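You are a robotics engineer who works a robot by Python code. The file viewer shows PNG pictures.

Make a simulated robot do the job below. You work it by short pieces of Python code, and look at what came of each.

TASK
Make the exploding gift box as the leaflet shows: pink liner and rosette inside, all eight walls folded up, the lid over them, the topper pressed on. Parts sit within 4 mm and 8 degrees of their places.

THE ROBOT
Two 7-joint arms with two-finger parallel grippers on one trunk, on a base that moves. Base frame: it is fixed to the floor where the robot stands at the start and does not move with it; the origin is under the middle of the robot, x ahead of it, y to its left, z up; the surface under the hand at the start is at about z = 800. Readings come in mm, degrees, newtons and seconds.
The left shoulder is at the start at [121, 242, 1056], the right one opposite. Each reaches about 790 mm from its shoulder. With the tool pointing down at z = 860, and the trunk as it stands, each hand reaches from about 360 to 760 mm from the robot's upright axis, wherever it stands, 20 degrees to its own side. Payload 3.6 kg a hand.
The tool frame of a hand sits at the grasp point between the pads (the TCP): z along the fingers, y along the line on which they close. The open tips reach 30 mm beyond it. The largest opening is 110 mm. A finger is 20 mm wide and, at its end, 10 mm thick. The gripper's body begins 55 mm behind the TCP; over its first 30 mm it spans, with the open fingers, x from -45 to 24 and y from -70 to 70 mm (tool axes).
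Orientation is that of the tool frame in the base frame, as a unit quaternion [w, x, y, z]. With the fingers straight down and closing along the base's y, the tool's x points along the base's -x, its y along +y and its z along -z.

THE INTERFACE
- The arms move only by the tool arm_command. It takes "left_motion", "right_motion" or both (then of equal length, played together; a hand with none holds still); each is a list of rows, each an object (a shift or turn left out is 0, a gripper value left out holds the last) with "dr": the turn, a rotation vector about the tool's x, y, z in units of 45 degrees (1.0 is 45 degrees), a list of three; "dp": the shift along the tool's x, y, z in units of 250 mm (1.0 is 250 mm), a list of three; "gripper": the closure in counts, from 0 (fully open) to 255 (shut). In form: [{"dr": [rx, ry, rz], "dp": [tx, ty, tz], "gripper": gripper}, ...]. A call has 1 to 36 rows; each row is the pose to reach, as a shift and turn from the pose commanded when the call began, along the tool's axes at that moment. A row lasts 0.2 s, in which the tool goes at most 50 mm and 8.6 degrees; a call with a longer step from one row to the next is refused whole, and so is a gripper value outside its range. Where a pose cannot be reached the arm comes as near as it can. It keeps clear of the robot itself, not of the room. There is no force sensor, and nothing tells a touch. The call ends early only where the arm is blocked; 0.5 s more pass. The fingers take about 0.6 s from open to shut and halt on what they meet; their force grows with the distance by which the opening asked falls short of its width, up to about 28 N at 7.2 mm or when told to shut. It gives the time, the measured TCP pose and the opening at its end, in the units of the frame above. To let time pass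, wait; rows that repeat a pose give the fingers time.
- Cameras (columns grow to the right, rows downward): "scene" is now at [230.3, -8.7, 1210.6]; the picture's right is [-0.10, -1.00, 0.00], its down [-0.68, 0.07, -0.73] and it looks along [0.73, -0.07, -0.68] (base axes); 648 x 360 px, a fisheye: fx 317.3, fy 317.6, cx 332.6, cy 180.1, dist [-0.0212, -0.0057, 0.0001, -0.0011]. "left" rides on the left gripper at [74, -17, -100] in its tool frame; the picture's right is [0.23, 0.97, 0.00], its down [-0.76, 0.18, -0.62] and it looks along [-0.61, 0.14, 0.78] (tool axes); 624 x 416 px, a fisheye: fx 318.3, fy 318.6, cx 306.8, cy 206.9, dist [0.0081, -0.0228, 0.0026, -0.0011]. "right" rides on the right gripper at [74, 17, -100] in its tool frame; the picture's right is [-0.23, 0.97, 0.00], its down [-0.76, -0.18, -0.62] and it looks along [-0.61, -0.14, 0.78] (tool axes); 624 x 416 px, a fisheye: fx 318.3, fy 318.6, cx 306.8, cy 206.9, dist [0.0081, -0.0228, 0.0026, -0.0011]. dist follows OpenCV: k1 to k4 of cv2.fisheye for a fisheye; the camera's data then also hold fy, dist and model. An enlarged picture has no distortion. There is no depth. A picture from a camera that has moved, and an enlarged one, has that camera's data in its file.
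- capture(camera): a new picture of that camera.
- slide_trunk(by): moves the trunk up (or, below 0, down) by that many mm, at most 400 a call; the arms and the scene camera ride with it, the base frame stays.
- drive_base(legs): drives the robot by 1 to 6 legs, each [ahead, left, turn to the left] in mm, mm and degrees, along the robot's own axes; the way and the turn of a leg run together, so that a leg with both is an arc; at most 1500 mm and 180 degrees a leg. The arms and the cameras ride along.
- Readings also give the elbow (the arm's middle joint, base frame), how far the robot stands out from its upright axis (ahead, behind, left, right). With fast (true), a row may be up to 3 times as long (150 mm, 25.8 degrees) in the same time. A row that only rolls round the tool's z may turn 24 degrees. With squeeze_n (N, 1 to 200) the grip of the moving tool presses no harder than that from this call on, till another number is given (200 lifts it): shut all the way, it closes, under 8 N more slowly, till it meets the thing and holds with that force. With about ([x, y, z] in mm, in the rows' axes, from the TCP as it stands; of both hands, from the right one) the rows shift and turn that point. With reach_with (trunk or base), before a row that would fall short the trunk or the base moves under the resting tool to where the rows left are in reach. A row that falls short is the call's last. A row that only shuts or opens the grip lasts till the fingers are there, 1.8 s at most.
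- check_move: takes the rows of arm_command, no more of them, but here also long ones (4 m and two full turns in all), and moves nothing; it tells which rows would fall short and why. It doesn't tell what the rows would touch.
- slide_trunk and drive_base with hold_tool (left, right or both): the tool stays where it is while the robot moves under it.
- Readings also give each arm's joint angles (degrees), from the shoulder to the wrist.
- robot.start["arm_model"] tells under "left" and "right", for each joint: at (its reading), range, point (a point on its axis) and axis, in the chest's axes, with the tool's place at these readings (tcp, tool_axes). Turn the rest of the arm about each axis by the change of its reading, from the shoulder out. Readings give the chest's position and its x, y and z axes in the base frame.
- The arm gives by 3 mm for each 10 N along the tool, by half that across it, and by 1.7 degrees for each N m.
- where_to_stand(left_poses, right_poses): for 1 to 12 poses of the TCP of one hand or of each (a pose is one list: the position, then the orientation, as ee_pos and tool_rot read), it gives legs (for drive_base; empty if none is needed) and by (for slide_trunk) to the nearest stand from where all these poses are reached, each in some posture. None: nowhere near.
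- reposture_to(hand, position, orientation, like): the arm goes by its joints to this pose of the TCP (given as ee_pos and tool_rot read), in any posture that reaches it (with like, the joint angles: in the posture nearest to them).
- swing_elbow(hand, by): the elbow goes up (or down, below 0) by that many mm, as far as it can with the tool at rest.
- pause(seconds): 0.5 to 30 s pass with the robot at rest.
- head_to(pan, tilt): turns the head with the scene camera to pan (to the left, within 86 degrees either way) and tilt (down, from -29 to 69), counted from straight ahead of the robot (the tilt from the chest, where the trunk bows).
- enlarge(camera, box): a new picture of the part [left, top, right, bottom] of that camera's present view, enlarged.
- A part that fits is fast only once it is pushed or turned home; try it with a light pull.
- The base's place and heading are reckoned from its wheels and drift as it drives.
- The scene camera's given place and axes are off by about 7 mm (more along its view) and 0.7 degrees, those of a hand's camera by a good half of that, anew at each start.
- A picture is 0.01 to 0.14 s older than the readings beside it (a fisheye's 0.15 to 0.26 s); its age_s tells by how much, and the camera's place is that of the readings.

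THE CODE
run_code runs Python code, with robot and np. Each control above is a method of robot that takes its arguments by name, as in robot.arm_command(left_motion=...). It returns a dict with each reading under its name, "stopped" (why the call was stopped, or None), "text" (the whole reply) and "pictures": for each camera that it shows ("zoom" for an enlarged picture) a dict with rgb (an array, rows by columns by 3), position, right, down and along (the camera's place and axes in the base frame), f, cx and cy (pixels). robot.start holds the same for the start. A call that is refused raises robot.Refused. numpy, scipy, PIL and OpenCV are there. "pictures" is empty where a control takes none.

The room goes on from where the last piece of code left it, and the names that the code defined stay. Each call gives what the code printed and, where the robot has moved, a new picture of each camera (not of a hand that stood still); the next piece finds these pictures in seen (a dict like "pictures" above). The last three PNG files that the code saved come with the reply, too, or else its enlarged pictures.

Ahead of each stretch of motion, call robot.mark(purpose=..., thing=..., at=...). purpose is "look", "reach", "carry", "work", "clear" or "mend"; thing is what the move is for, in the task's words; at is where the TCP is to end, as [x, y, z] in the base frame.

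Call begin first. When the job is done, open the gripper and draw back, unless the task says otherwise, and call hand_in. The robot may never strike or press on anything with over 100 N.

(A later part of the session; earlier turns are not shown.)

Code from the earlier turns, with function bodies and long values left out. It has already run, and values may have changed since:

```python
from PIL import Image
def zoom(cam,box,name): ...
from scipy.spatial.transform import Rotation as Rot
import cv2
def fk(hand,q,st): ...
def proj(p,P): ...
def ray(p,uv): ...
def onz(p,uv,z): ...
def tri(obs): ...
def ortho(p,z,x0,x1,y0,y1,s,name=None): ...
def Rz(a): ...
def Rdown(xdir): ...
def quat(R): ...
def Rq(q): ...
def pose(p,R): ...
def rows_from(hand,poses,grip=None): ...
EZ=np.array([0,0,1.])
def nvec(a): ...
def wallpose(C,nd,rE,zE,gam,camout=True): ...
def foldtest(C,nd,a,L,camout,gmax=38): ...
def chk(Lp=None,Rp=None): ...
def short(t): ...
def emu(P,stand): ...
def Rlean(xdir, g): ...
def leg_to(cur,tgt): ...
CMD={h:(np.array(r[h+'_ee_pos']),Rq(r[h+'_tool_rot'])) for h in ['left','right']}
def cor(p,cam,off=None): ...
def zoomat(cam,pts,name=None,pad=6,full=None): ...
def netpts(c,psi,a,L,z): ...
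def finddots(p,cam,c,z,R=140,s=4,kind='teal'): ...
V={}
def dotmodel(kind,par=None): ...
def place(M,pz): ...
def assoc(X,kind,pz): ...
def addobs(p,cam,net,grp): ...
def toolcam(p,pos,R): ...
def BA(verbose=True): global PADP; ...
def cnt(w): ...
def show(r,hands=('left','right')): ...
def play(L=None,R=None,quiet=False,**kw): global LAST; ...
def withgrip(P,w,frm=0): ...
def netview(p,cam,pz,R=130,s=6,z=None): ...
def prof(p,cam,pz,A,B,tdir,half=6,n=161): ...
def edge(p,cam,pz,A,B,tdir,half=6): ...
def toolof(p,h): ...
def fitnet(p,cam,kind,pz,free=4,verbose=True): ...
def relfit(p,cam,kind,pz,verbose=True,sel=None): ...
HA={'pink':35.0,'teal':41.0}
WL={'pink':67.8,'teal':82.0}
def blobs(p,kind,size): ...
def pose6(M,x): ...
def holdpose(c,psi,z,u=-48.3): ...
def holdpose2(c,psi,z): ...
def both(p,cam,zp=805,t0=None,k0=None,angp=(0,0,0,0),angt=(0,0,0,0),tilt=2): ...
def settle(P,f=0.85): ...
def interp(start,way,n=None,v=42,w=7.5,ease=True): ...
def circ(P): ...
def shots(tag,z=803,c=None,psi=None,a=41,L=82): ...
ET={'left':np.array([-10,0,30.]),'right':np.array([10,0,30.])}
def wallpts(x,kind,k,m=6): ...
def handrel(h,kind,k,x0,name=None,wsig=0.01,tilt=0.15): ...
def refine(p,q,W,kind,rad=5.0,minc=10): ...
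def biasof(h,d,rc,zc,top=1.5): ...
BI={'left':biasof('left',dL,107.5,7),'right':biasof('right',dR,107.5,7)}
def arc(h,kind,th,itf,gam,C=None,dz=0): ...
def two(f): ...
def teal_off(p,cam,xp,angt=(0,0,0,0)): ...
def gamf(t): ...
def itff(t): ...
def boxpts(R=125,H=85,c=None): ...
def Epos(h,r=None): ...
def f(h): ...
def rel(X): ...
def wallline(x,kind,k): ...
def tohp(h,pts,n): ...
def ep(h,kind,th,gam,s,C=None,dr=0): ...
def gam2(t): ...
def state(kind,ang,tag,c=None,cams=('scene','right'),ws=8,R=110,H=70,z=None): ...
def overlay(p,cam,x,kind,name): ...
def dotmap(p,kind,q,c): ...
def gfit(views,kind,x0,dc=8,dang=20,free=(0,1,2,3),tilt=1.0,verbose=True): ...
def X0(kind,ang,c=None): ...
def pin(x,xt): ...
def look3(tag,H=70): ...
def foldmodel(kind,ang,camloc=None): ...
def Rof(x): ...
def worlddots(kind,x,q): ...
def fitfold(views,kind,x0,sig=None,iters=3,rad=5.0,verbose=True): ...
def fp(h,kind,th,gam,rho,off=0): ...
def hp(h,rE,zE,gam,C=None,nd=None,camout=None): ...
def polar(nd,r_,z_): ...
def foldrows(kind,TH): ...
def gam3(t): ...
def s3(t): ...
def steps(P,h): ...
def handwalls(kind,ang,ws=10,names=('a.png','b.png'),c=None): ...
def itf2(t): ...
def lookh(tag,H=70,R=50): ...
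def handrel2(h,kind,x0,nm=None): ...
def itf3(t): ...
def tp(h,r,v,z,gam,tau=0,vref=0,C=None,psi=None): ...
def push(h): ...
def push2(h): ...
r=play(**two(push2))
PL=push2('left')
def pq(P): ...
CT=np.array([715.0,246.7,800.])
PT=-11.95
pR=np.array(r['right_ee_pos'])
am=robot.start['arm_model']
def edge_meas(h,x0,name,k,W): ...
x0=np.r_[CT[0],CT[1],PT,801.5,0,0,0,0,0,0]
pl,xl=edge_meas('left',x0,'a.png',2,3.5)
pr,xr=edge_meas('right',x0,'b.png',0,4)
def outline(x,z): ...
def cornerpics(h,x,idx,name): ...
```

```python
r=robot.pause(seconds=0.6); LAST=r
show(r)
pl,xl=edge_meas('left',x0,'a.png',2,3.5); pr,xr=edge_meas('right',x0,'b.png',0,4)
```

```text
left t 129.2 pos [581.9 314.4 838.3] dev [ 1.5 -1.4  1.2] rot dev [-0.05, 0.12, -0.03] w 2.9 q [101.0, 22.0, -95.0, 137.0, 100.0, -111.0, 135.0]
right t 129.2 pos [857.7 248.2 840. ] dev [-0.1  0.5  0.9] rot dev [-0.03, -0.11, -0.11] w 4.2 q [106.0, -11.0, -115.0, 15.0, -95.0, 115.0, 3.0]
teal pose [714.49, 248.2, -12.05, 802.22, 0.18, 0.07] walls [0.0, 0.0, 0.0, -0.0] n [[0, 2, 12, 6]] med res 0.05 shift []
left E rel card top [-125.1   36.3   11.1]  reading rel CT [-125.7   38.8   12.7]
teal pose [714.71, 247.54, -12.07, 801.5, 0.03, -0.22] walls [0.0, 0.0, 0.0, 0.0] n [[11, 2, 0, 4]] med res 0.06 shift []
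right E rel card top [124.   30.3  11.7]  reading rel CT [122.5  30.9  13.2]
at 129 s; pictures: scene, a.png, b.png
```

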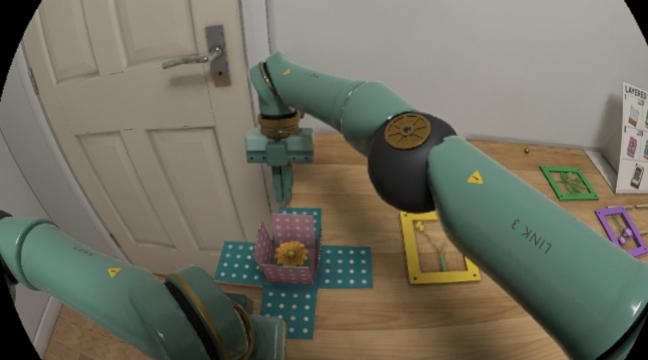

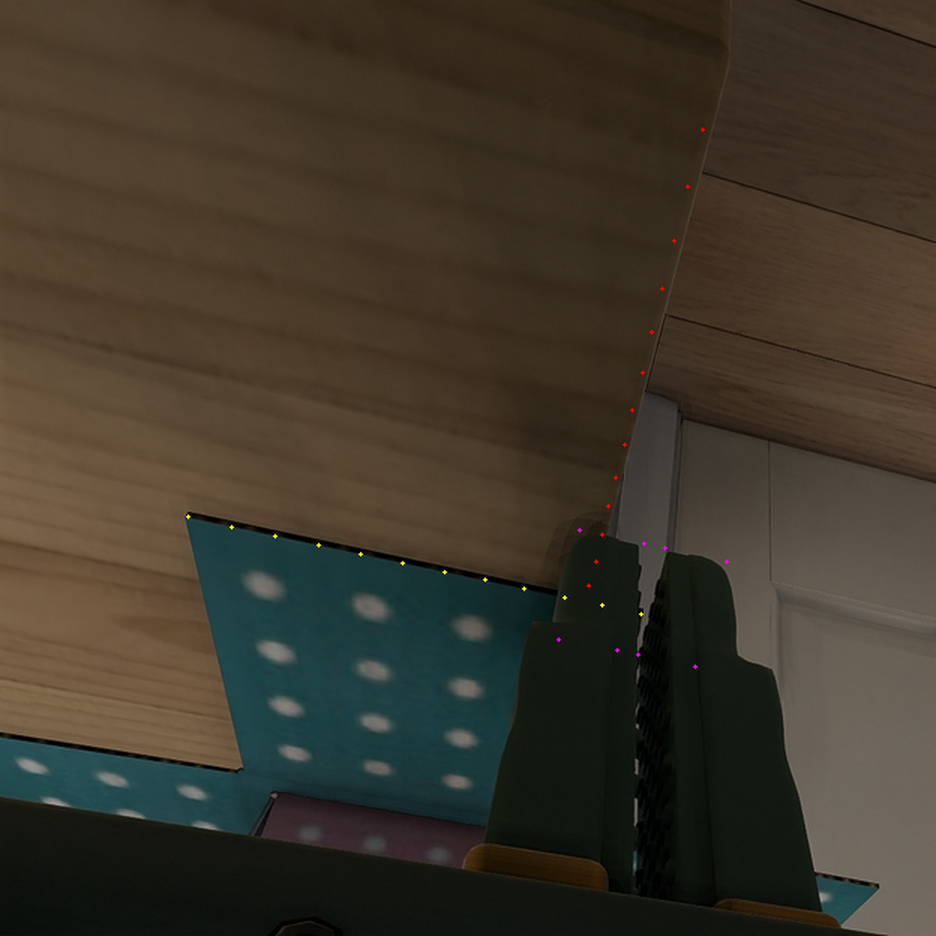

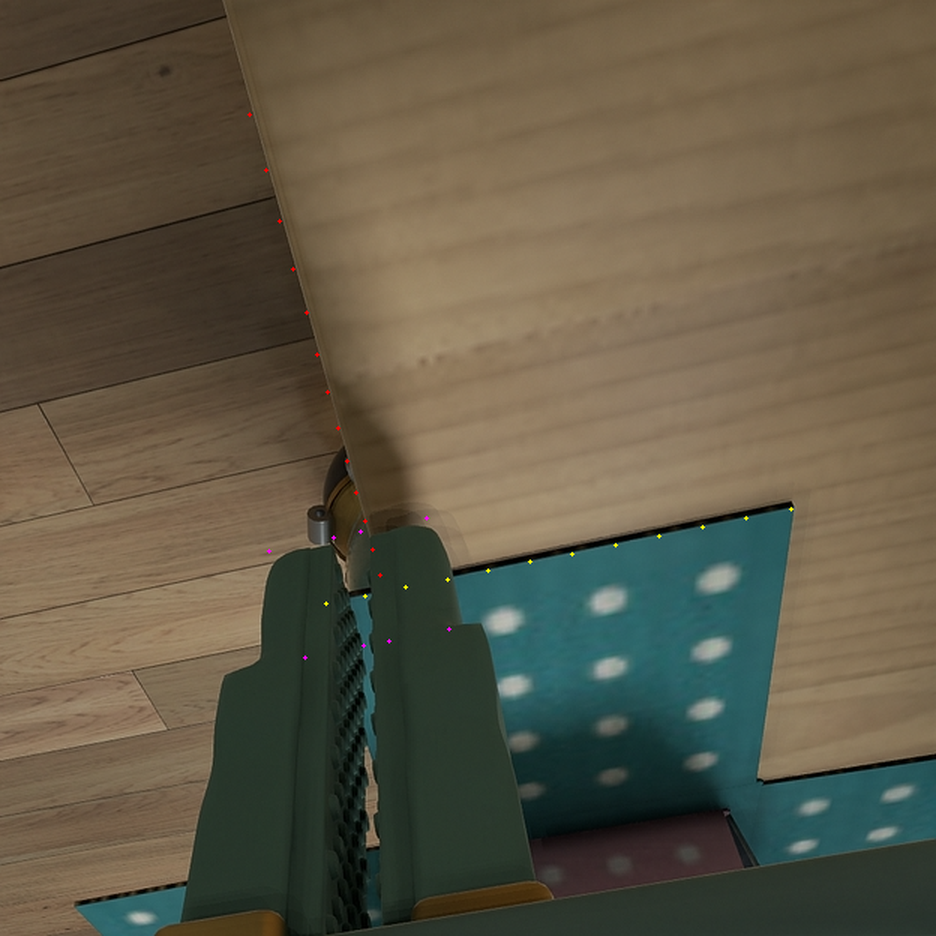

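```python
def Ecmd(h): return CMD[h][0]+CMD[h][1]@ET[h]
def setbias(h,u,v,z):
    BI[h]=CT+Rz(PT)@np.array([u,v,z])-Ecmd(h); print(h,'BI',BI[h].round(1))
setbias('left',-124.1,35.3,11.4); setbias('right',121.8,28.7,11.6)
def te(h,th,gam,s,v,dr=0,tau=0,dz=0):
    """finger face against the end of a teal wall at angle th; E lies s below the contact; tau: body leans to -v about the face normal"""
    t=np.radians(th);g=np.radians(gam)
    rt=41+82.4*np.cos(t)+0.9*np.sin(t)+dr; zt=0.75+82.4*np.sin(t)-0.75*np.cos(t)+dz
    p,R=tp(h,rt-s*np.sin(g),v,zt-s*np.cos(g),gam)
    if tau:
        nd=PT+(180 if h=='left' else 0); o=CT+nvec(nd)*rt+nvec(PT+90)*v+EZ*zt-BI[h]
        ax=R[:,0]*(1 if h=='right' else -1); Q=Rot.from_rotvec(np.radians(tau)*ax).as_matrix()
        p=o+Q@(p-o); R=Q@R
    return (p,R)
V1={'left':44.2,'right':43.6}
def g1(h,th): return float(np.interp(th,[0,3,9,15,25,35,45],[25,25,22,17,9,3,0] if h=='left' else [11,11,11,11,8,3,0]))
def t1(h,th): return 0 if h=='left' else float(np.interp(th,[0,15,35],[6,6,0]))
def s1(th): return float(np.interp(th,[0,9,16,25,35,45,65],[9,9.3,10,11,12.5,14,17]))
def st1(h,th,dr=-1,dz=0,v=None): return te(h,th,g1(h,th),s1(th),V1[h] if v is None else v,dr,t1(h,th),dz)
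def engage(h):
    d0=8 if h=='left' else 5
    P=interp(CMD[h],[st1(h,0,d0,17)],n=3,ease=False)
    return P+[st1(h,0,d0-0.5,11),st1(h,0,d0-2,4),st1(h,0,3,0.5),st1(h,0,1,0),st1(h,0,-0.5,0)]+[st1(h,t) for t in (1,3,6,10,13,14,14)]
print(chk(engage('left'),engage('right')))
for h in CMD:
    for p,R in engage(h)[:9]: print(h,(Rz(-PT)@(p+R@ET[h]+BI[h]-CT)).round(1),(Rz(-PT)@R[:,2]).round(2))
```

```text
left BI [ 2.3 -5.1 -0.2]
right BI [-1.1 -1.5 -0.8]
every row is in reach
left [-125.2   38.3   10.5] [ 0.3  0.  -0.9]
left [-126.4   41.2    9.7] [ 0.4  0.  -0.9]
left [-127.6   44.2    8.8] [ 0.4  0.  -0.9]
left [-127.1   44.2    2.8] [ 0.4 -0.  -0.9]
left [-125.6   44.2   -4.2] [ 0.4 -0.  -0.9]
left [-122.6   44.2   -7.7] [ 0.4 -0.  -0.9]
left [-120.6   44.2   -8.2] [ 0.4 -0.  -0.9]
left [-119.1   44.2   -8.2] [ 0.4 -0.  -0.9]
left [-118.6   44.2   -6.7] [ 0.4 -0.  -0.9]
right [123.4  34.   10.4] [-0.2  0.  -1. ]
right [125.   39.3   9.3] [-0.2  0.1 -1. ]
right [126.7  44.5   8.2] [-0.2  0.1 -1. ]
right [126.2  44.5   2.2] [-0.2  0.1 -1. ]
right [124.7  44.5  -4.8] [-0.2  0.1 -1. ]
right [124.7  44.5  -8.3] [-0.2  0.1 -1. ]
right [122.7  44.5  -8.8] [-0.2  0.1 -1. ]
right [121.2  44.5  -8.8] [-0.2  0.1 -1. ]
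right [120.7  44.5  -7.4] [-0.2  0.1 -1. ]
at 129 s; pictures: scene
```

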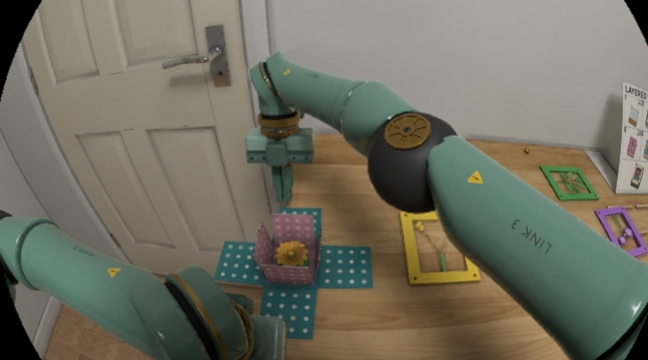

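```python
V1={'left':44.0,'right':43.6}
def engage(h):
    d0=8.5 if h=='left' else 5
    P=interp(CMD[h],[st1(h,0,d0,20 if h=='left' else 17)],n=3,ease=False)
    return P+[st1(h,0,d0-0.5,13),st1(h,0,d0-2,5),st1(h,0,3.6,1),st1(h,0,3,0),st1(h,0,3,0)]
t=chk(engage('left'),engage('right')); print(t)
if t.startswith('every'):
    robot.mark(purpose='reach',thing='teal near and far walls',at=engage('right')[-1][0].tolist())
    r=play(**two(engage))
    pl,xl=edge_meas('left',x0,'a.png',2,3.5); pr,xr=edge_meas('right',x0,'b.png',0,4)
```

```text
every row is in reach
left t 131.0 pos [580.1 322.5 815.1] dev [-0.5 -2.3  0.1] rot dev [0.06, 0.14, 0.08] w 2.9 q [97.0, 24.0, -100.0, 141.0, 87.0, -113.0, 139.0]
right t 131.0 pos [862.  259.7 819. ] dev [ 0.1  0.  -0.4] rot dev [0.12, -0.1, -0.08] w 4.2 q [105.0, -2.0, -107.0, 33.0, -94.0, 99.0, 19.0]
teal pose [714.24, 246.94, -12.03, 800.34, 0.1, -0.11] walls [-0.0, -0.0, 0.0, -0.0] n [[0, 0, 16, 4]] med res 0.047 shift []
left E rel card top [-125.1   45.8   -7.4]  reading rel CT [-126.    46.3   -7.9]
teal pose [713.56, 246.65, -11.95, 801.9, -0.17, -0.28] walls [0.0, 0.0, 0.0, 0.0] n [[12, 0, 0, 0]] med res 0.052 shift []
right E rel card top [126.5  46.1  -9.1]  reading rel CT [125.7  46.4  -8.4]
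at 131 s; pictures: scene, right, left, a.png, b.png
```

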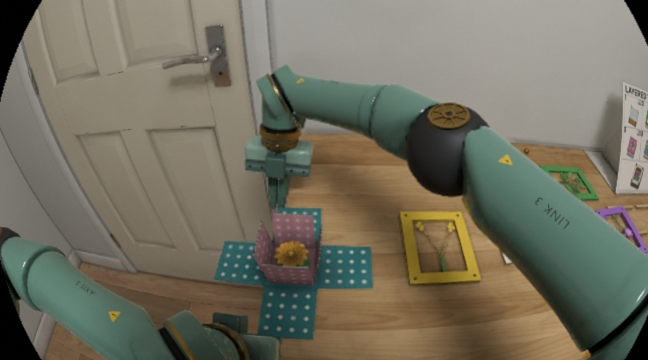

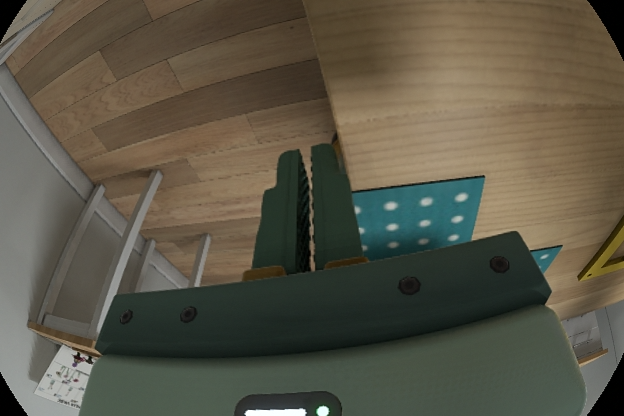

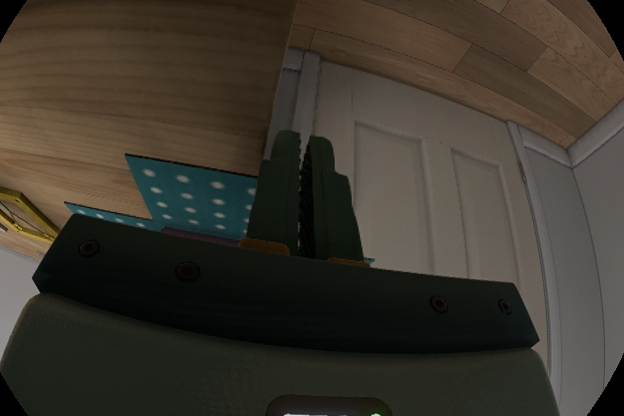

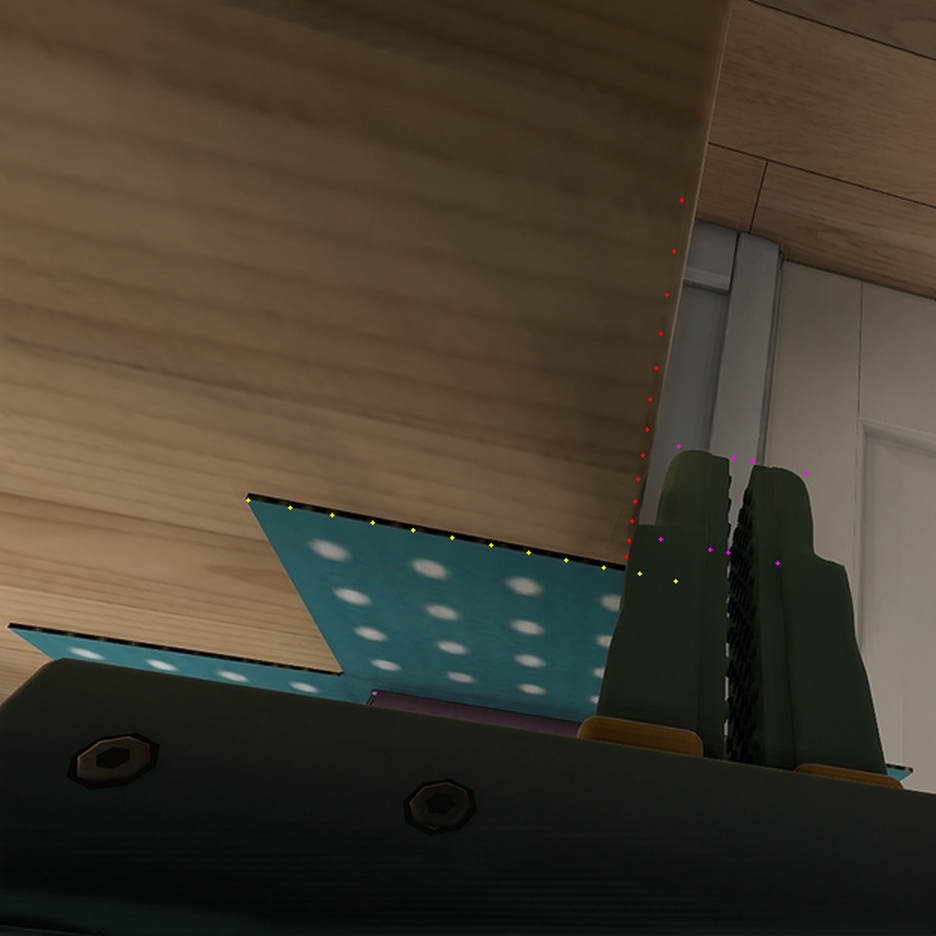

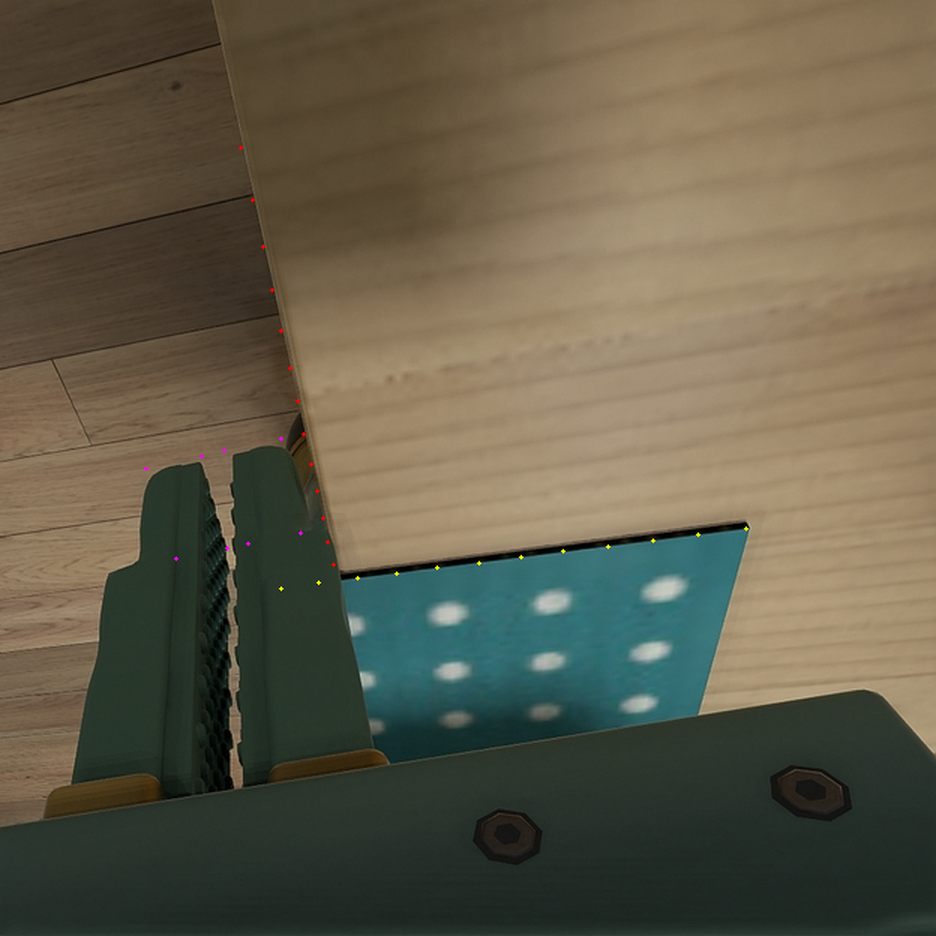

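```python
setbias('left',-124.0,44.8,-7.3); setbias('right',124.4,44.5,-9.0)
def lift1(h): return [st1(h,0,1,0),st1(h,0,-0.5,0)]+[st1(h,t) for t in (1,3,6,10,14,17,18,18)]
t=chk(lift1('left'),lift1('right')); print(t)
def lk(tag,H=85,R=100):
    V['l'+tag]=zoomat('left',boxpts(60,H,CT-nvec(PT)*60),'a.png');V['r'+tag]=zoomat('right',boxpts(60,H,CT+nvec(PT)*60),'b.png');V['s'+tag]=zoomat('scene',boxpts(R+20,H,CT),'c.png')
    return [(V['s'+tag],'scene'),(V['r'+tag],'right'),(V['l'+tag],'left')]
if t.startswith('every'):
    robot.mark(purpose='work',thing='teal near and far walls',at=lift1('right')[-1][0].tolist())
    r=play(**two(lift1))
    vs=lk('t1',40)
    x=gfit(vs,'teal',np.r_[CT[0],CT[1],PT,801.5,0,0,18,0,18,0],dc=4,dang=20,free=(0,2))
```

```text
left BI [ 1.1 -4.1  0.7]
right BI [-1.4 -1.5 -1. ]
every row is in reach
left t 133.1 pos [592.4 319.1 841.7] dev [-0.2 -2.3  0.3] rot dev [0.04, 0.16, 0.04] w 2.9 q [102.0, 24.0, -94.0, 134.0, 104.0, -108.0, 128.0]
right t 133.1 pos [856.1 261.7 843.3] dev [ 1.9 -0.1 -0.8] rot dev [0.18, 0.01, -0.31] w 4.2 q [109.0, -0.0, -107.0, 40.0, -95.0, 100.0, 24.0]
teal pose [714.45, 247.55, -12.13, 801.11, -0.07, -0.18] walls [15.8, 0.8, 16.7, 0.3] n [[4, 13, 12, 16], [15, 1, 0, 3], [0, 0, 15, 5]] med res 0.099 shift [-0.8, -0.1, 0.9, -1.2, -1.0, -1.3]
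   centre [-4.1, 25.9, 1.1] score 13.0
at 133 s; pictures: scene, right, left, a.png, b.png, c.png
```

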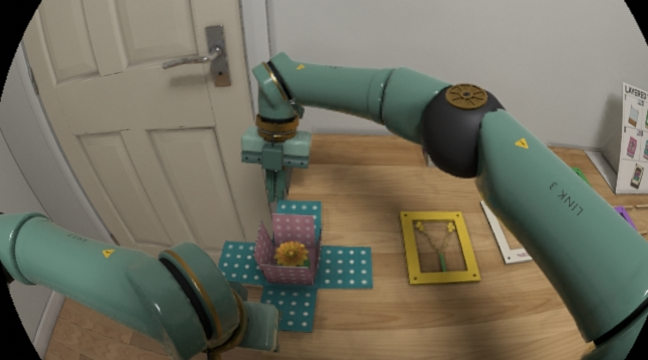

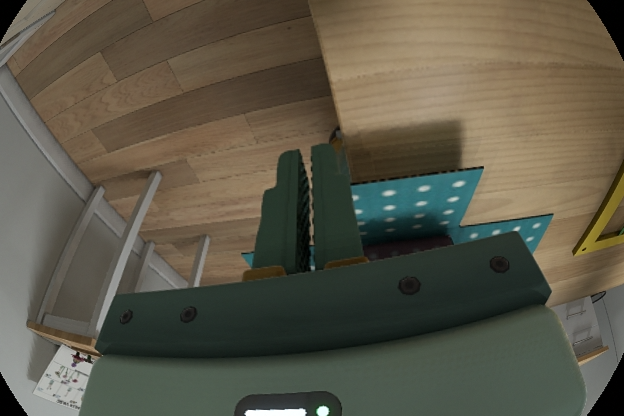

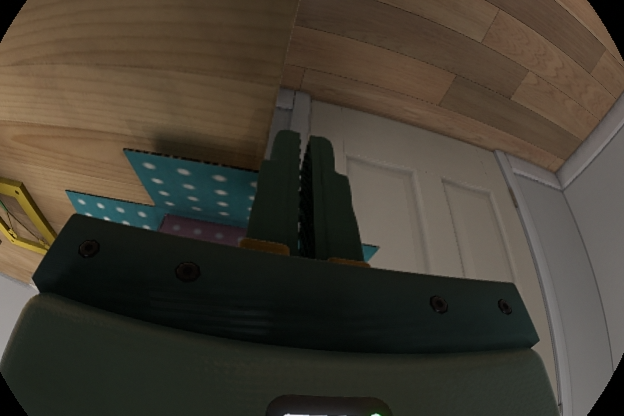

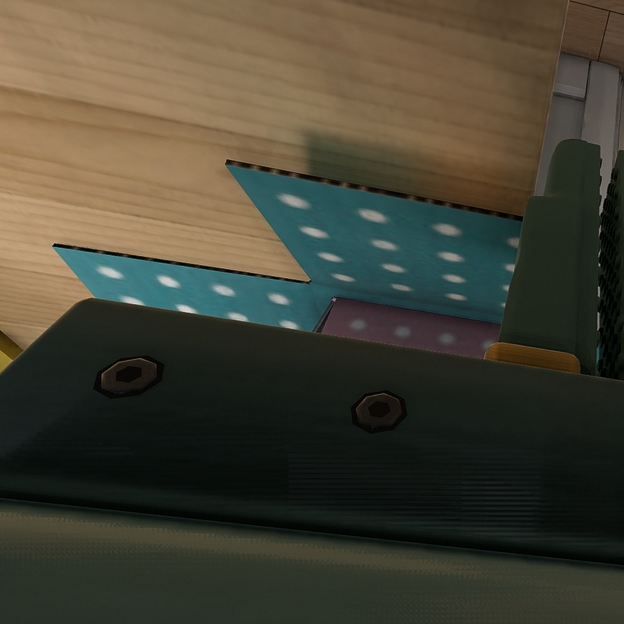

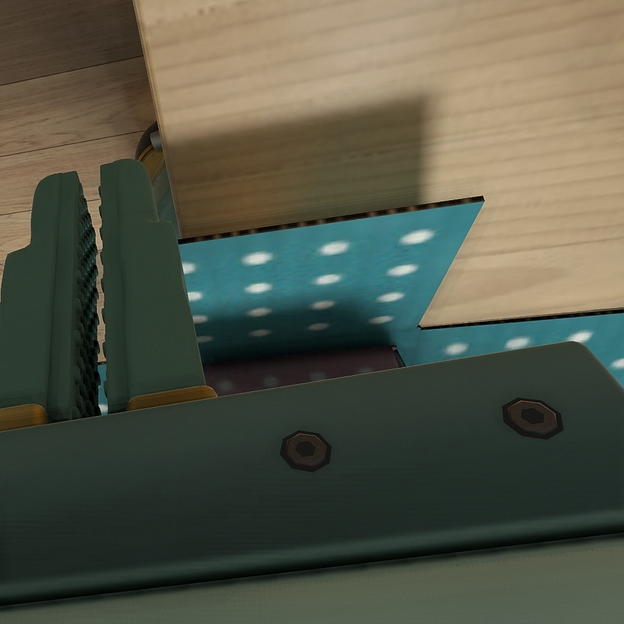

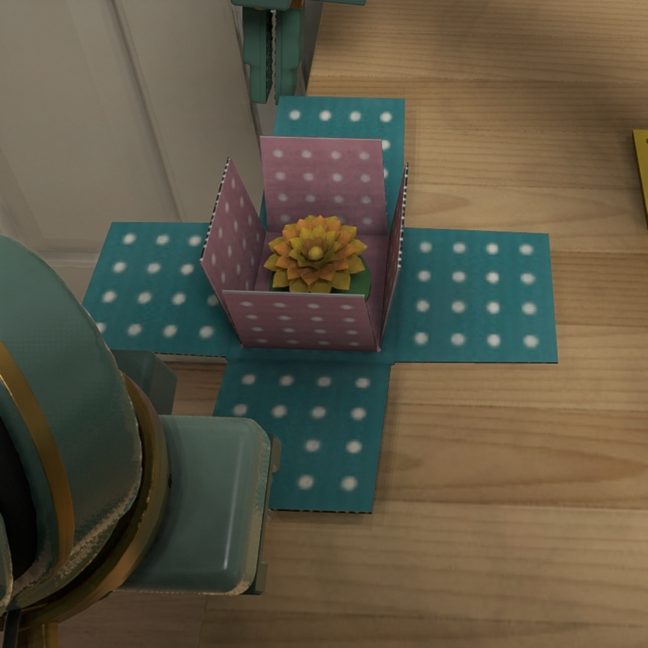

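```python
def depth(h,x,name=None):
    k=2 if h=='left' else 0
    p=zoomat(h,wallpts(np.array(x,float),'teal',k),name)
    sg=[6,6,3,6,.15,.15,.01,.01,.01,.01]; sg[6+k]=3
    xx=fitfold([(p,h)],'teal',x,sig=sg,rad=5.5,iters=4)
    pt,Rt=toolof(p,h); th=np.radians(xx[6+k]); n=nvec(xx[2]+90*k)
    tip=xx[[0,1,3]]+n*(41+82.4*np.cos(th)+0.75*np.sin(th))+EZ*(-0.75+82.4*np.sin(th)-0.75*np.cos(th))
    d=Rt.T@(tip-(pt+Rt@ET[h])); E=pt+Rt@ET[h]
    print(h,'wall end from E: gap %.1f, up the finger %.1f;  E v %.1f'%(-d[0],-d[2],nvec(xx[2]+90)@(E-xx[[0,1,3]])))
    return xx
depth('left',x);depth('right',x)
```

```text
teal pose [713.17, 246.53, -12.16, 799.33, 0.59, -0.28] walls [15.8, 0.8, 16.2, 0.3] n [[0, 0, 16, 7]] med res 0.073 shift []
left wall end from E: gap -1.8, up the finger 7.0;  E v 44.9
teal pose [712.69, 247.3, -11.98, 801.88, 0.77, -0.36] walls [16.5, 0.8, 16.7, 0.3] n [[15, 1, 0, 2]] med res 0.087 shift []
right wall end from E: gap 1.4, up the finger 11.3;  E v 45.9
at 133 s; pictures: 632_zoom.png, 634_zoom.png
```

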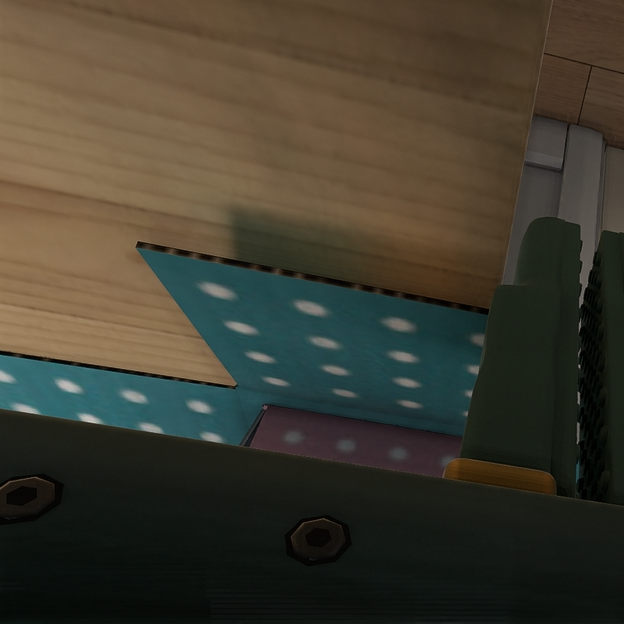

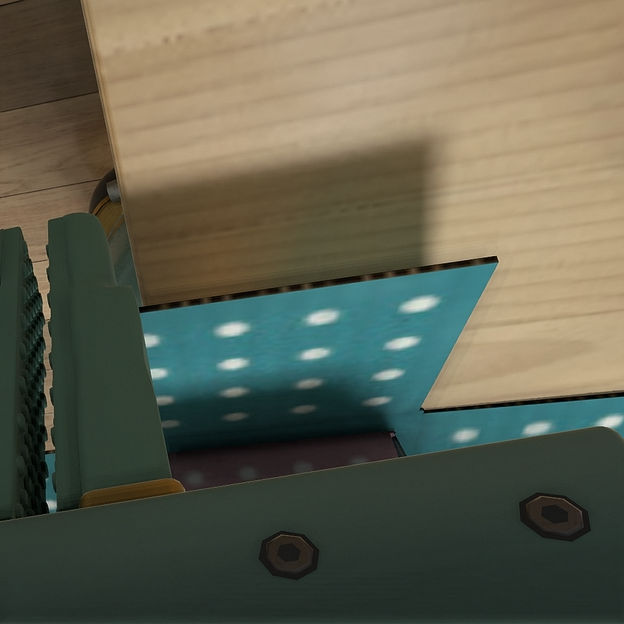

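```python
def lift2(h): return [st1(h,t,dr=-1.8,v=V1[h]-d) for t,d in ((20,0),(24,1),(29,3),(35,6),(41,9),(47,12),(52,14.5),(55,16),(55.5,16))]
t=chk(lift2('left'),lift2('right')); print(t)
if t.startswith('every'):
    r=play(**two(lift2))
    vs=lk('t2',75)
    x=gfit(vs,'teal',np.r_[CT[0],CT[1]-7,PT,801.5,0,0,56,0,56,0],dc=10,dang=14,free=(0,2)); print((Rz(-PT)@(x[[0,1,3]]-CT)).round(1))
```

```text
every row is in reach
left t 135.2 pos [623.2 297.3 883.3] dev [-2.  -0.9  1.3] rot dev [0.11, -0.01, -0.11] w 2.9 q [109.0, 18.0, -89.0, 115.0, 128.0, -110.0, 116.0]
right t 135.2 pos [817.8 255.3 884.3] dev [1.1 0.1 0.7] rot dev [-0.01, -0.11, -0.11] w 4.3 q [120.0, 7.0, -110.0, 68.0, -98.0, 94.0, 45.0]
teal pose [703.98, 233.32, -11.75, 802.09, 0.08, -0.1] walls [45.8, 0.3, 42.0, 0.2] n [[4, 0, 0, 16], [12, 1, 0, 13], [0, 2, 0, 10]] med res 0.07 shift [-1.7, -0.4, -0.8, 1.3, -0.4, -0.1]
   centre [-11.4, 9.8, 2.1] score 9.9
[ -8.  -15.4   2.1]
at 135 s; pictures: scene, right, left, a.png, b.png, c.png
```

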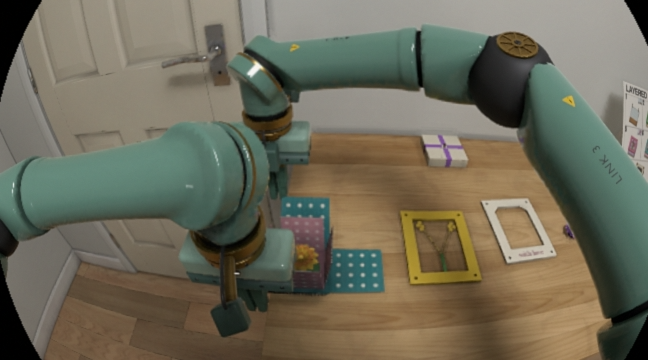

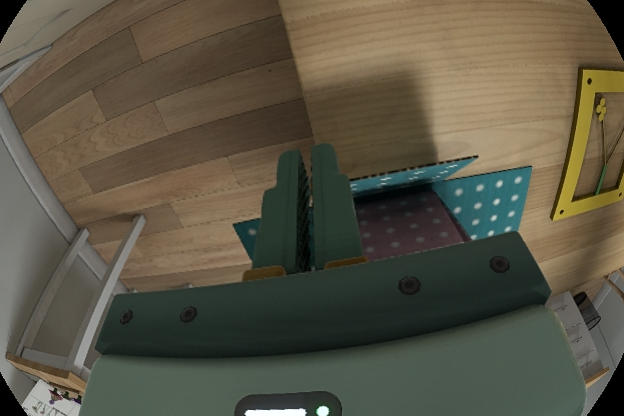

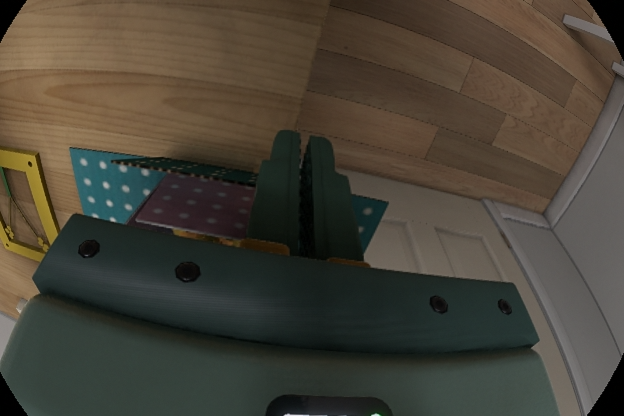

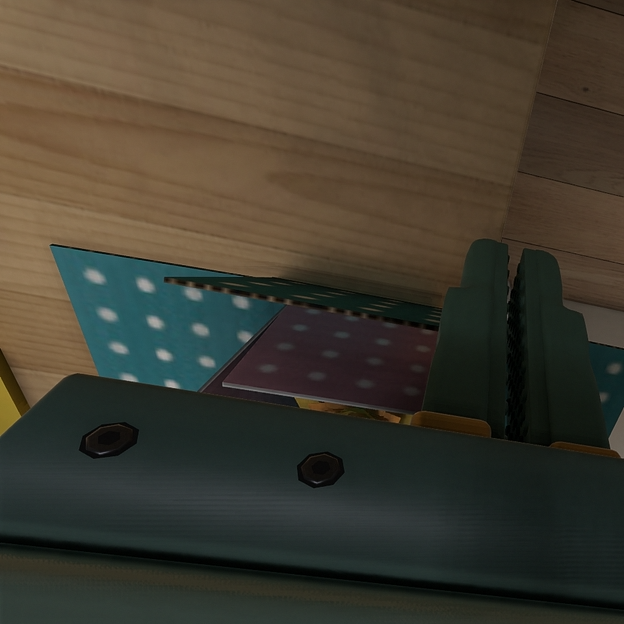

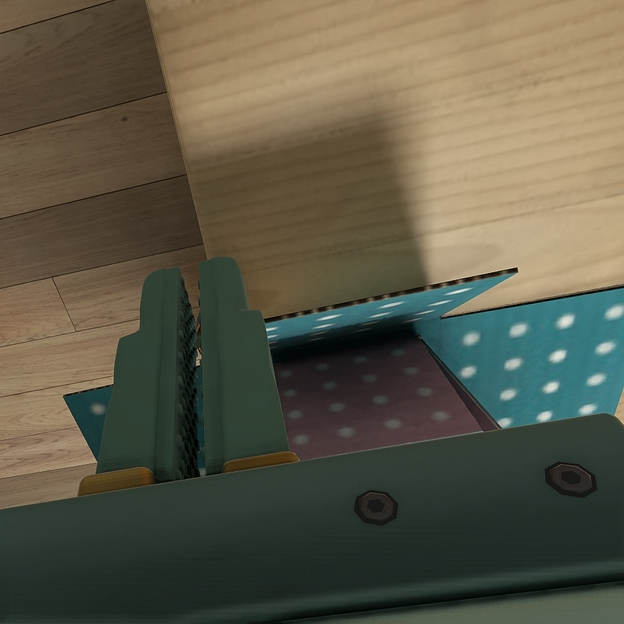

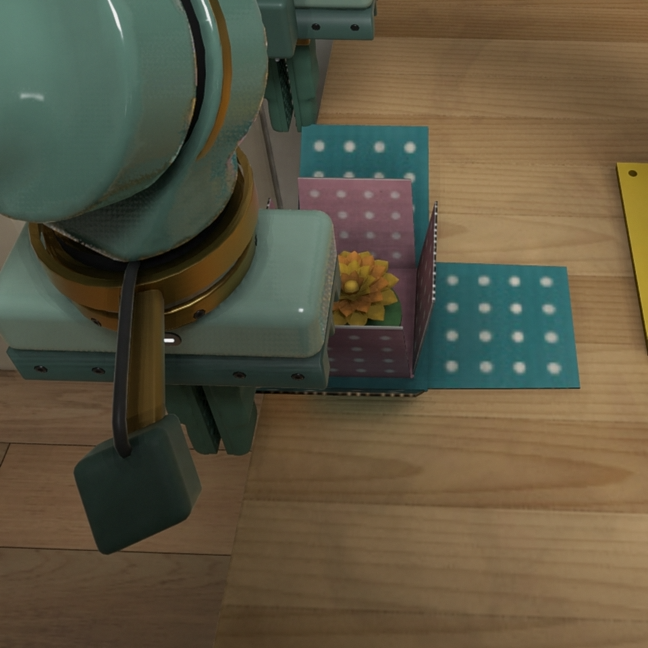

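```python
xa=x.copy(); xa[8]=64
xs=fitfold([(V['st2'],'scene')],'teal',xa,sig=[3,3,2,.5,.3,.3,4,.3,.01,.3],rad=4.5,iters=4)
xr_=depth('right',xs)
# near wall from its free corner
def tipc(x,k,side,face=0,kind='teal'):
    th=np.radians(x[6+k]); n=nvec(90*k); t=nvec(90*k+90); hw=38.5 if kind=='teal' else 31.8
    return pose6(np.array([n*(HA[kind]+WL[kind]*np.cos(th)+face*np.sin(th))+t*side*hw+EZ*(-0.75+WL[kind]*np.sin(th)-face*np.cos(th))]),x)[0]
xl_=fitfold([(V['lt2'],'left')],'teal',xa,sig=[3,3,2,2,.2,.2,.01,.3,.01,.3],rad=4.5,iters=4)
for a in range(56,72,2):
    y=xl_.copy(); y[8]=a; z=xs.copy(); z[8]=a
    print(a,proj(cor(V['lt2'],'left'),tipc(y,2,1,0.75)).round(0),proj(cor(V['st2'],'scene'),tipc(z,2,1,0.75)).round(0))
for a in range(44,54,2):
    y=xr_.copy(); y[6]=a; z=xs.copy(); z[6]=a
    print(a,proj(cor(V['rt2'],'right'),tipc(y,0,-1,0.75)).round(0),proj(cor(V['st2'],'scene'),tipc(z,0,-1,-0.75)).round(0))
for h in CMD: print(h,(Rz(-PT)@(Epos(h)-CT)).round(1),(Rz(-PT)@(Ecmd(h)+BI[h]-CT)).round(1))
print((Rz(-PT)@(xs[[0,1,3]]-CT)).round(1))
```

```text
teal pose [703.82, 233.34, -11.62, 802.18, 0.04, -0.04] walls [45.1, 0.3, 64.0, 0.1] n [[4, 0, 1, 16]] med res 0.036 shift []
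teal pose [701.88, 232.69, -11.87, 800.75, 0.14, -0.23] walls [46.0, 0.3, 64.0, 0.1] n [[12, 0, 0, 13]] med res 0.11 shift []
right wall end from E: gap -1.1, up the finger 5.9;  E v 46.1
teal pose [704.77, 233.43, -11.63, 802.44, -0.3, -0.12] walls [45.8, 0.7, 64.0, 0.2] n [[0, 1, 2, 9]] med res 0.069 shift []
56 [[168. 251.]] [[414. 412.]]
58 [[167. 263.]] [[414. 405.]]
60 [[166. 275.]] [[414. 398.]]
62 [[164. 286.]] [[415. 391.]]
64 [[164. 298.]] [[415. 384.]]
66 [[163. 309.]] [[415. 377.]]
68 [[163. 320.]] [[415. 370.]]
70 [[163. 331.]] [[415. 363.]]
44 [[513. 255.]] [[427. 126.]]
46 [[516. 265.]] [[427. 126.]]
48 [[518. 276.]] [[427. 126.]]
50 [[521. 286.]] [[427. 126.]]
52 [[523. 297.]] [[427. 127.]]
left [-90.3  30.5  53.3] [-86.6  28.   52.7]
right [88.9 29.7 54.3] [86.6 27.6 52.7]
[ -8.2 -15.4   2.2]
at 135 s; pictures: 645_zoom.png
```

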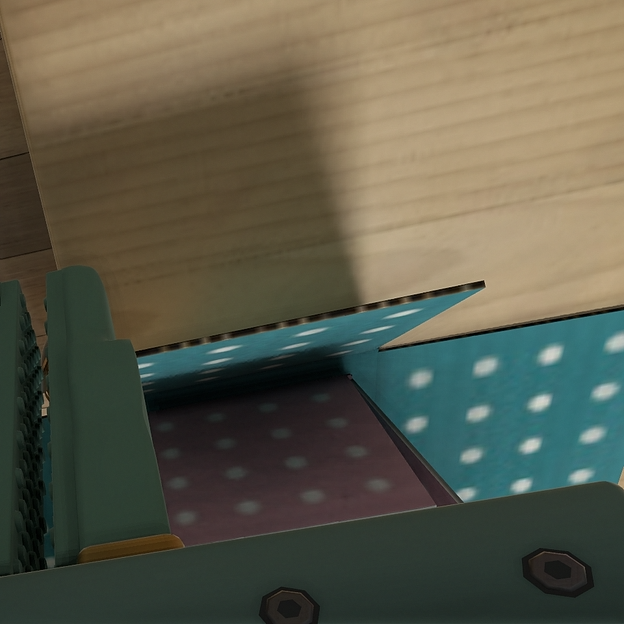

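```python
CT=np.array([703.6,233.3,800.]); PT=-11.75
for h in CMD: print(h,(Rz(-PT)@(Epos(h)-CT)).round(1))
setbias('left',-81.7,45.0,53.2); setbias('right',97.8,44.8,54.2)
def lift3(h):
    if h=='left': S=[(61,0,19.3),(61,0,19.3),(61,0,19.3),(63,0,19.3),(67,0,19),(72,0,19),(77,0,19),(81,0,19),(84,0,19),(84,0,19)]
    else: S=[(49.5,2,6.5),(54,5,7.5),(59,5,8.5),(63,5,9.5),(67,4,11),(72,3,13),(77,2,15),(81,1,17),(84,0,18),(84,0,18)]
    return [te(h,t,g,s,44.2) for t,g,s in S]
t=chk(lift3('left'),lift3('right')); print(t)
if t.startswith('every'):
    r=play(**two(lift3))
    vs=lk('t3',85)
    x=gfit(vs,'teal',np.r_[CT[0],CT[1],PT,801.5,0,0,84,0,84,0],dc=8,dang=12,free=(0,2)); print((Rz(-PT)@(x[[0,1,3]]-CT)).round(1))
```

```text
left [-81.8  46.3  53.3]
right [97.4 44.9 54.3]
left BI [-2.2 -2.1  1.2]
right BI [1.6 0.  0.6]
every row is in reach
left t 137.3 pos [655.5 290.  891.9] dev [-0.1 -1.  -0.5] rot dev [0.13, 0.1, 0.16] w 2.9 q [110.0, 16.0, -89.0, 108.0, 130.0, -111.0, 111.0]
right t 137.3 pos [770.5 265.4 895. ] dev [0.2 1.2 0.9] rot dev [0.0, 0.0, -0.07] w 3.7 q [123.0, 10.0, -108.0, 81.0, -99.0, 93.0, 55.0]
teal pose [698.3, 232.97, -12.01, 801.94, 0.47, -0.07] walls [82.1, 1.8, 86.0, 0.3] n [[0, 0, 16, 16], [16, 7, 0, 4], [0, 6, 15, 10]] med res 0.127 shift [1.0, -1.1, 0.2, 0.5, -0.1, 0.1]
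   centre [-16.9, 8.3, 1.9] score 14.8
[-5.1 -1.4  1.9]
at 137 s; pictures: scene, right, left, a.png, b.png, c.png
```

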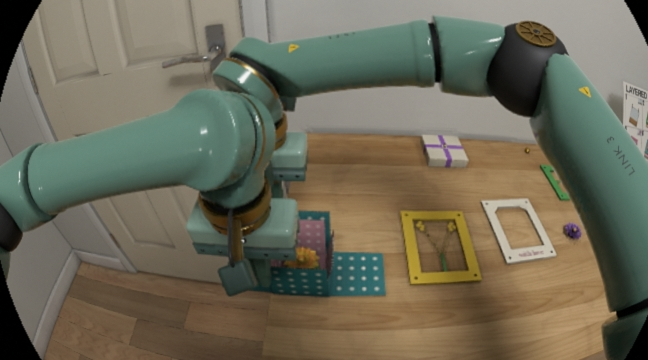

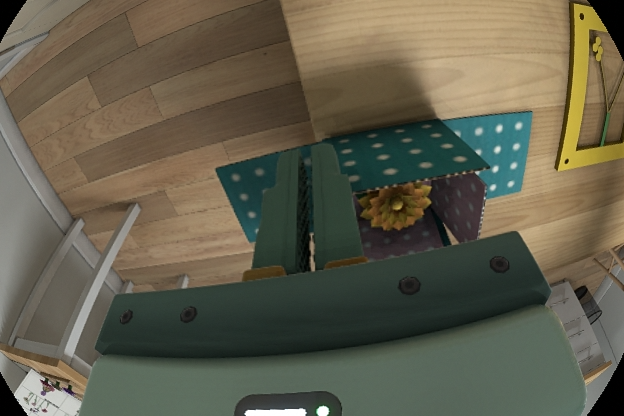

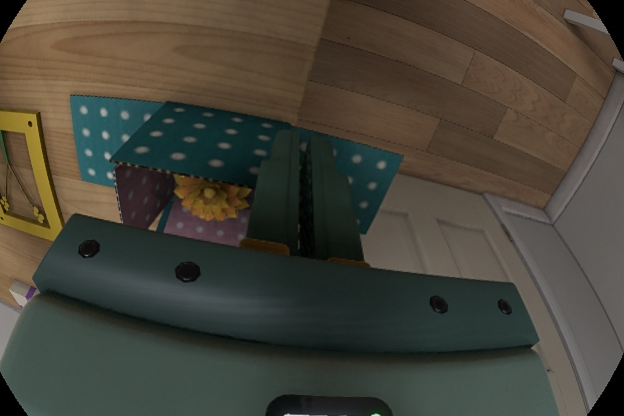

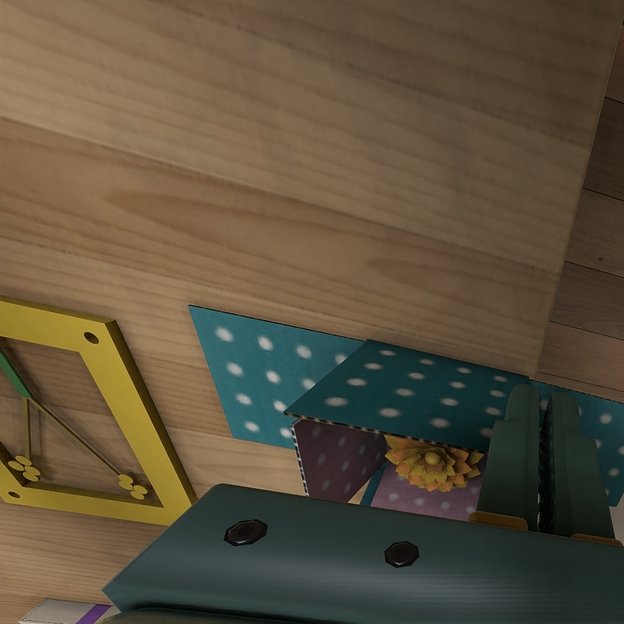

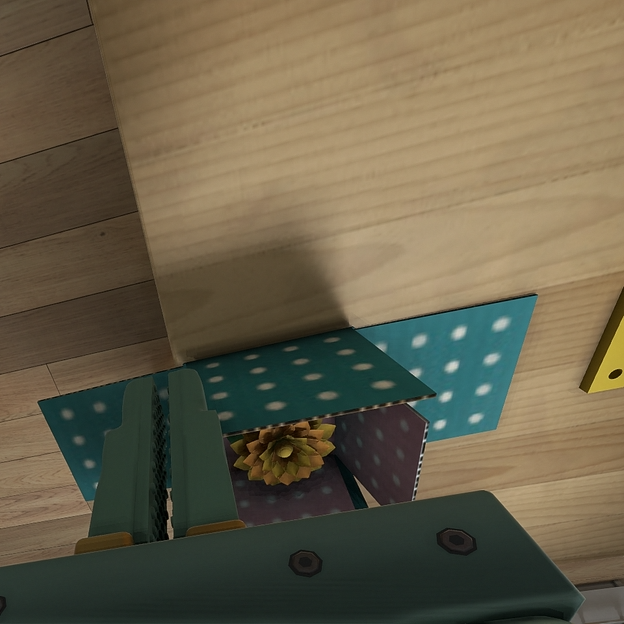

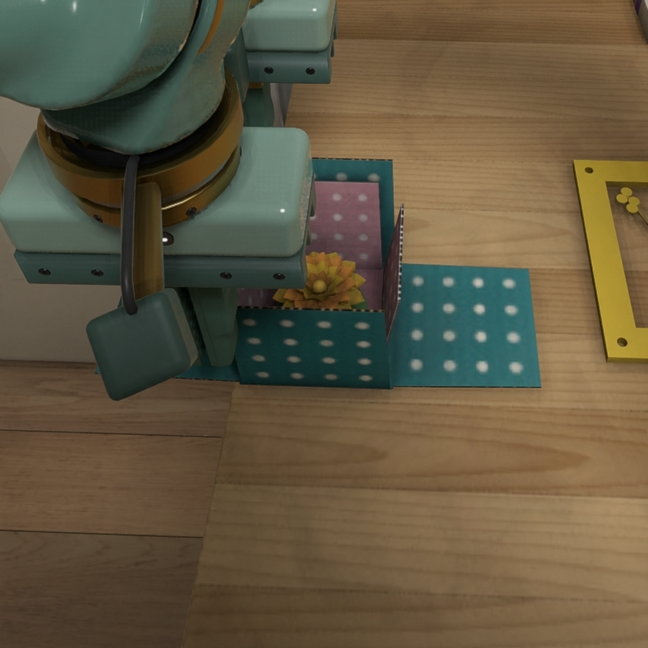

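```python
CT=np.array([698.6,232.6,800.]); PT=-11.9
def tf(h,th,gam,rho,v=0,off=0):
    t=np.radians(th); return tp(h,41+off+rho*np.cos(t)+0.75*np.sin(t),v,0.75+rho*np.sin(t)-0.75*np.cos(t),gam)
def loop(h,v0=44.5):
    P=[te(h,t,0,s,v0) for t,s in ((78,18),(68,17),(58,15.5),(50,14))]
    Q=[te(h,47,0,13,v0-8),te(h,46,0,13,v0-24),te(h,47,0,13,6),te(h,50,0,14,0)]
    P+=withgrip(Q,26)
    P+=[te(h,t,g,s,0) for t,g,s in ((56,0,15),(63,0,16),(70,0,17),(76,1,17),(81,3,17))]
    return P+[tf(h,t,g,66) for t,g in ((86,7),(91,12),(95,16),(97,17),(97,17))]
t=chk(loop('left'),loop('right')); print(t)
if t.startswith('every'):
    robot.pause(seconds=3)
    robot.mark(purpose='work',thing='teal near and far walls',at=loop('right')[-1][0].tolist())
    r=play(**two(loop))
    def lk(tag,H=85,R=100):
        V['l'+tag]=zoomat('left',boxpts(55,H,CT),'a.png');V['r'+tag]=zoomat('right',boxpts(55,H,CT),'b.png');V['s'+tag]=zoomat('scene',boxpts(R+20,H,CT),'c.png')
        return [(V['s'+tag],'scene'),(V['r'+tag],'right'),(V['l'+tag],'left')]
    vs=lk('t4',85)
    x=gfit(vs,'teal',np.r_[CT[0],CT[1],PT,801.5,0,0,97,0,97,0],dc=8,dang=12,free=(0,2)); print((Rz(-PT)@(x[[0,1,3]]-CT)).round(1))
    for h in CMD: print(h,(Rz(-PT)@(Epos(h)-CT)).round(1),(Rz(-PT)@(Ecmd(h)+BI[h]-CT)).round(1))
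```

```text
every row is in reach
left t 144.0 pos [649.  244.  892.1] dev [-0.9 -1.4  1.2] rot dev [0.27, -0.15, -0.13] w 26.1 q [109.0, 10.0, -90.0, 115.0, 111.0, -108.0, 123.0]
right t 144.0 pos [747.5 223.4 892.1] dev [-0.4  1.5  0.5] rot dev [0.16, -0.25, -0.08] w 26.3 q [120.0, 17.0, -108.0, 80.0, -89.0, 100.0, 43.0]
teal pose [697.59, 231.55, -12.13, 801.55, 0.21, -0.17] walls [94.9, 0.2, 95.5, 0.3] n [[0, 8, 5, 15], [14, 13, 3, 10], [0, 0, 1, 0]] med res 0.079 shift [-1.9, 0.5, 0.4, -0.2, -1.1, 0.0]
   centre [-17.3, 6.8, 1.6] score 11.2
[-0.8 -1.2  1.6]
left [-32.5   1.   66.4] [-33.7   0.   66.3]
right [31.5  1.2 66.3] [33.7 -0.  66.3]
at 144 s; pictures: scene, right, left, a.png, b.png, c.png
```

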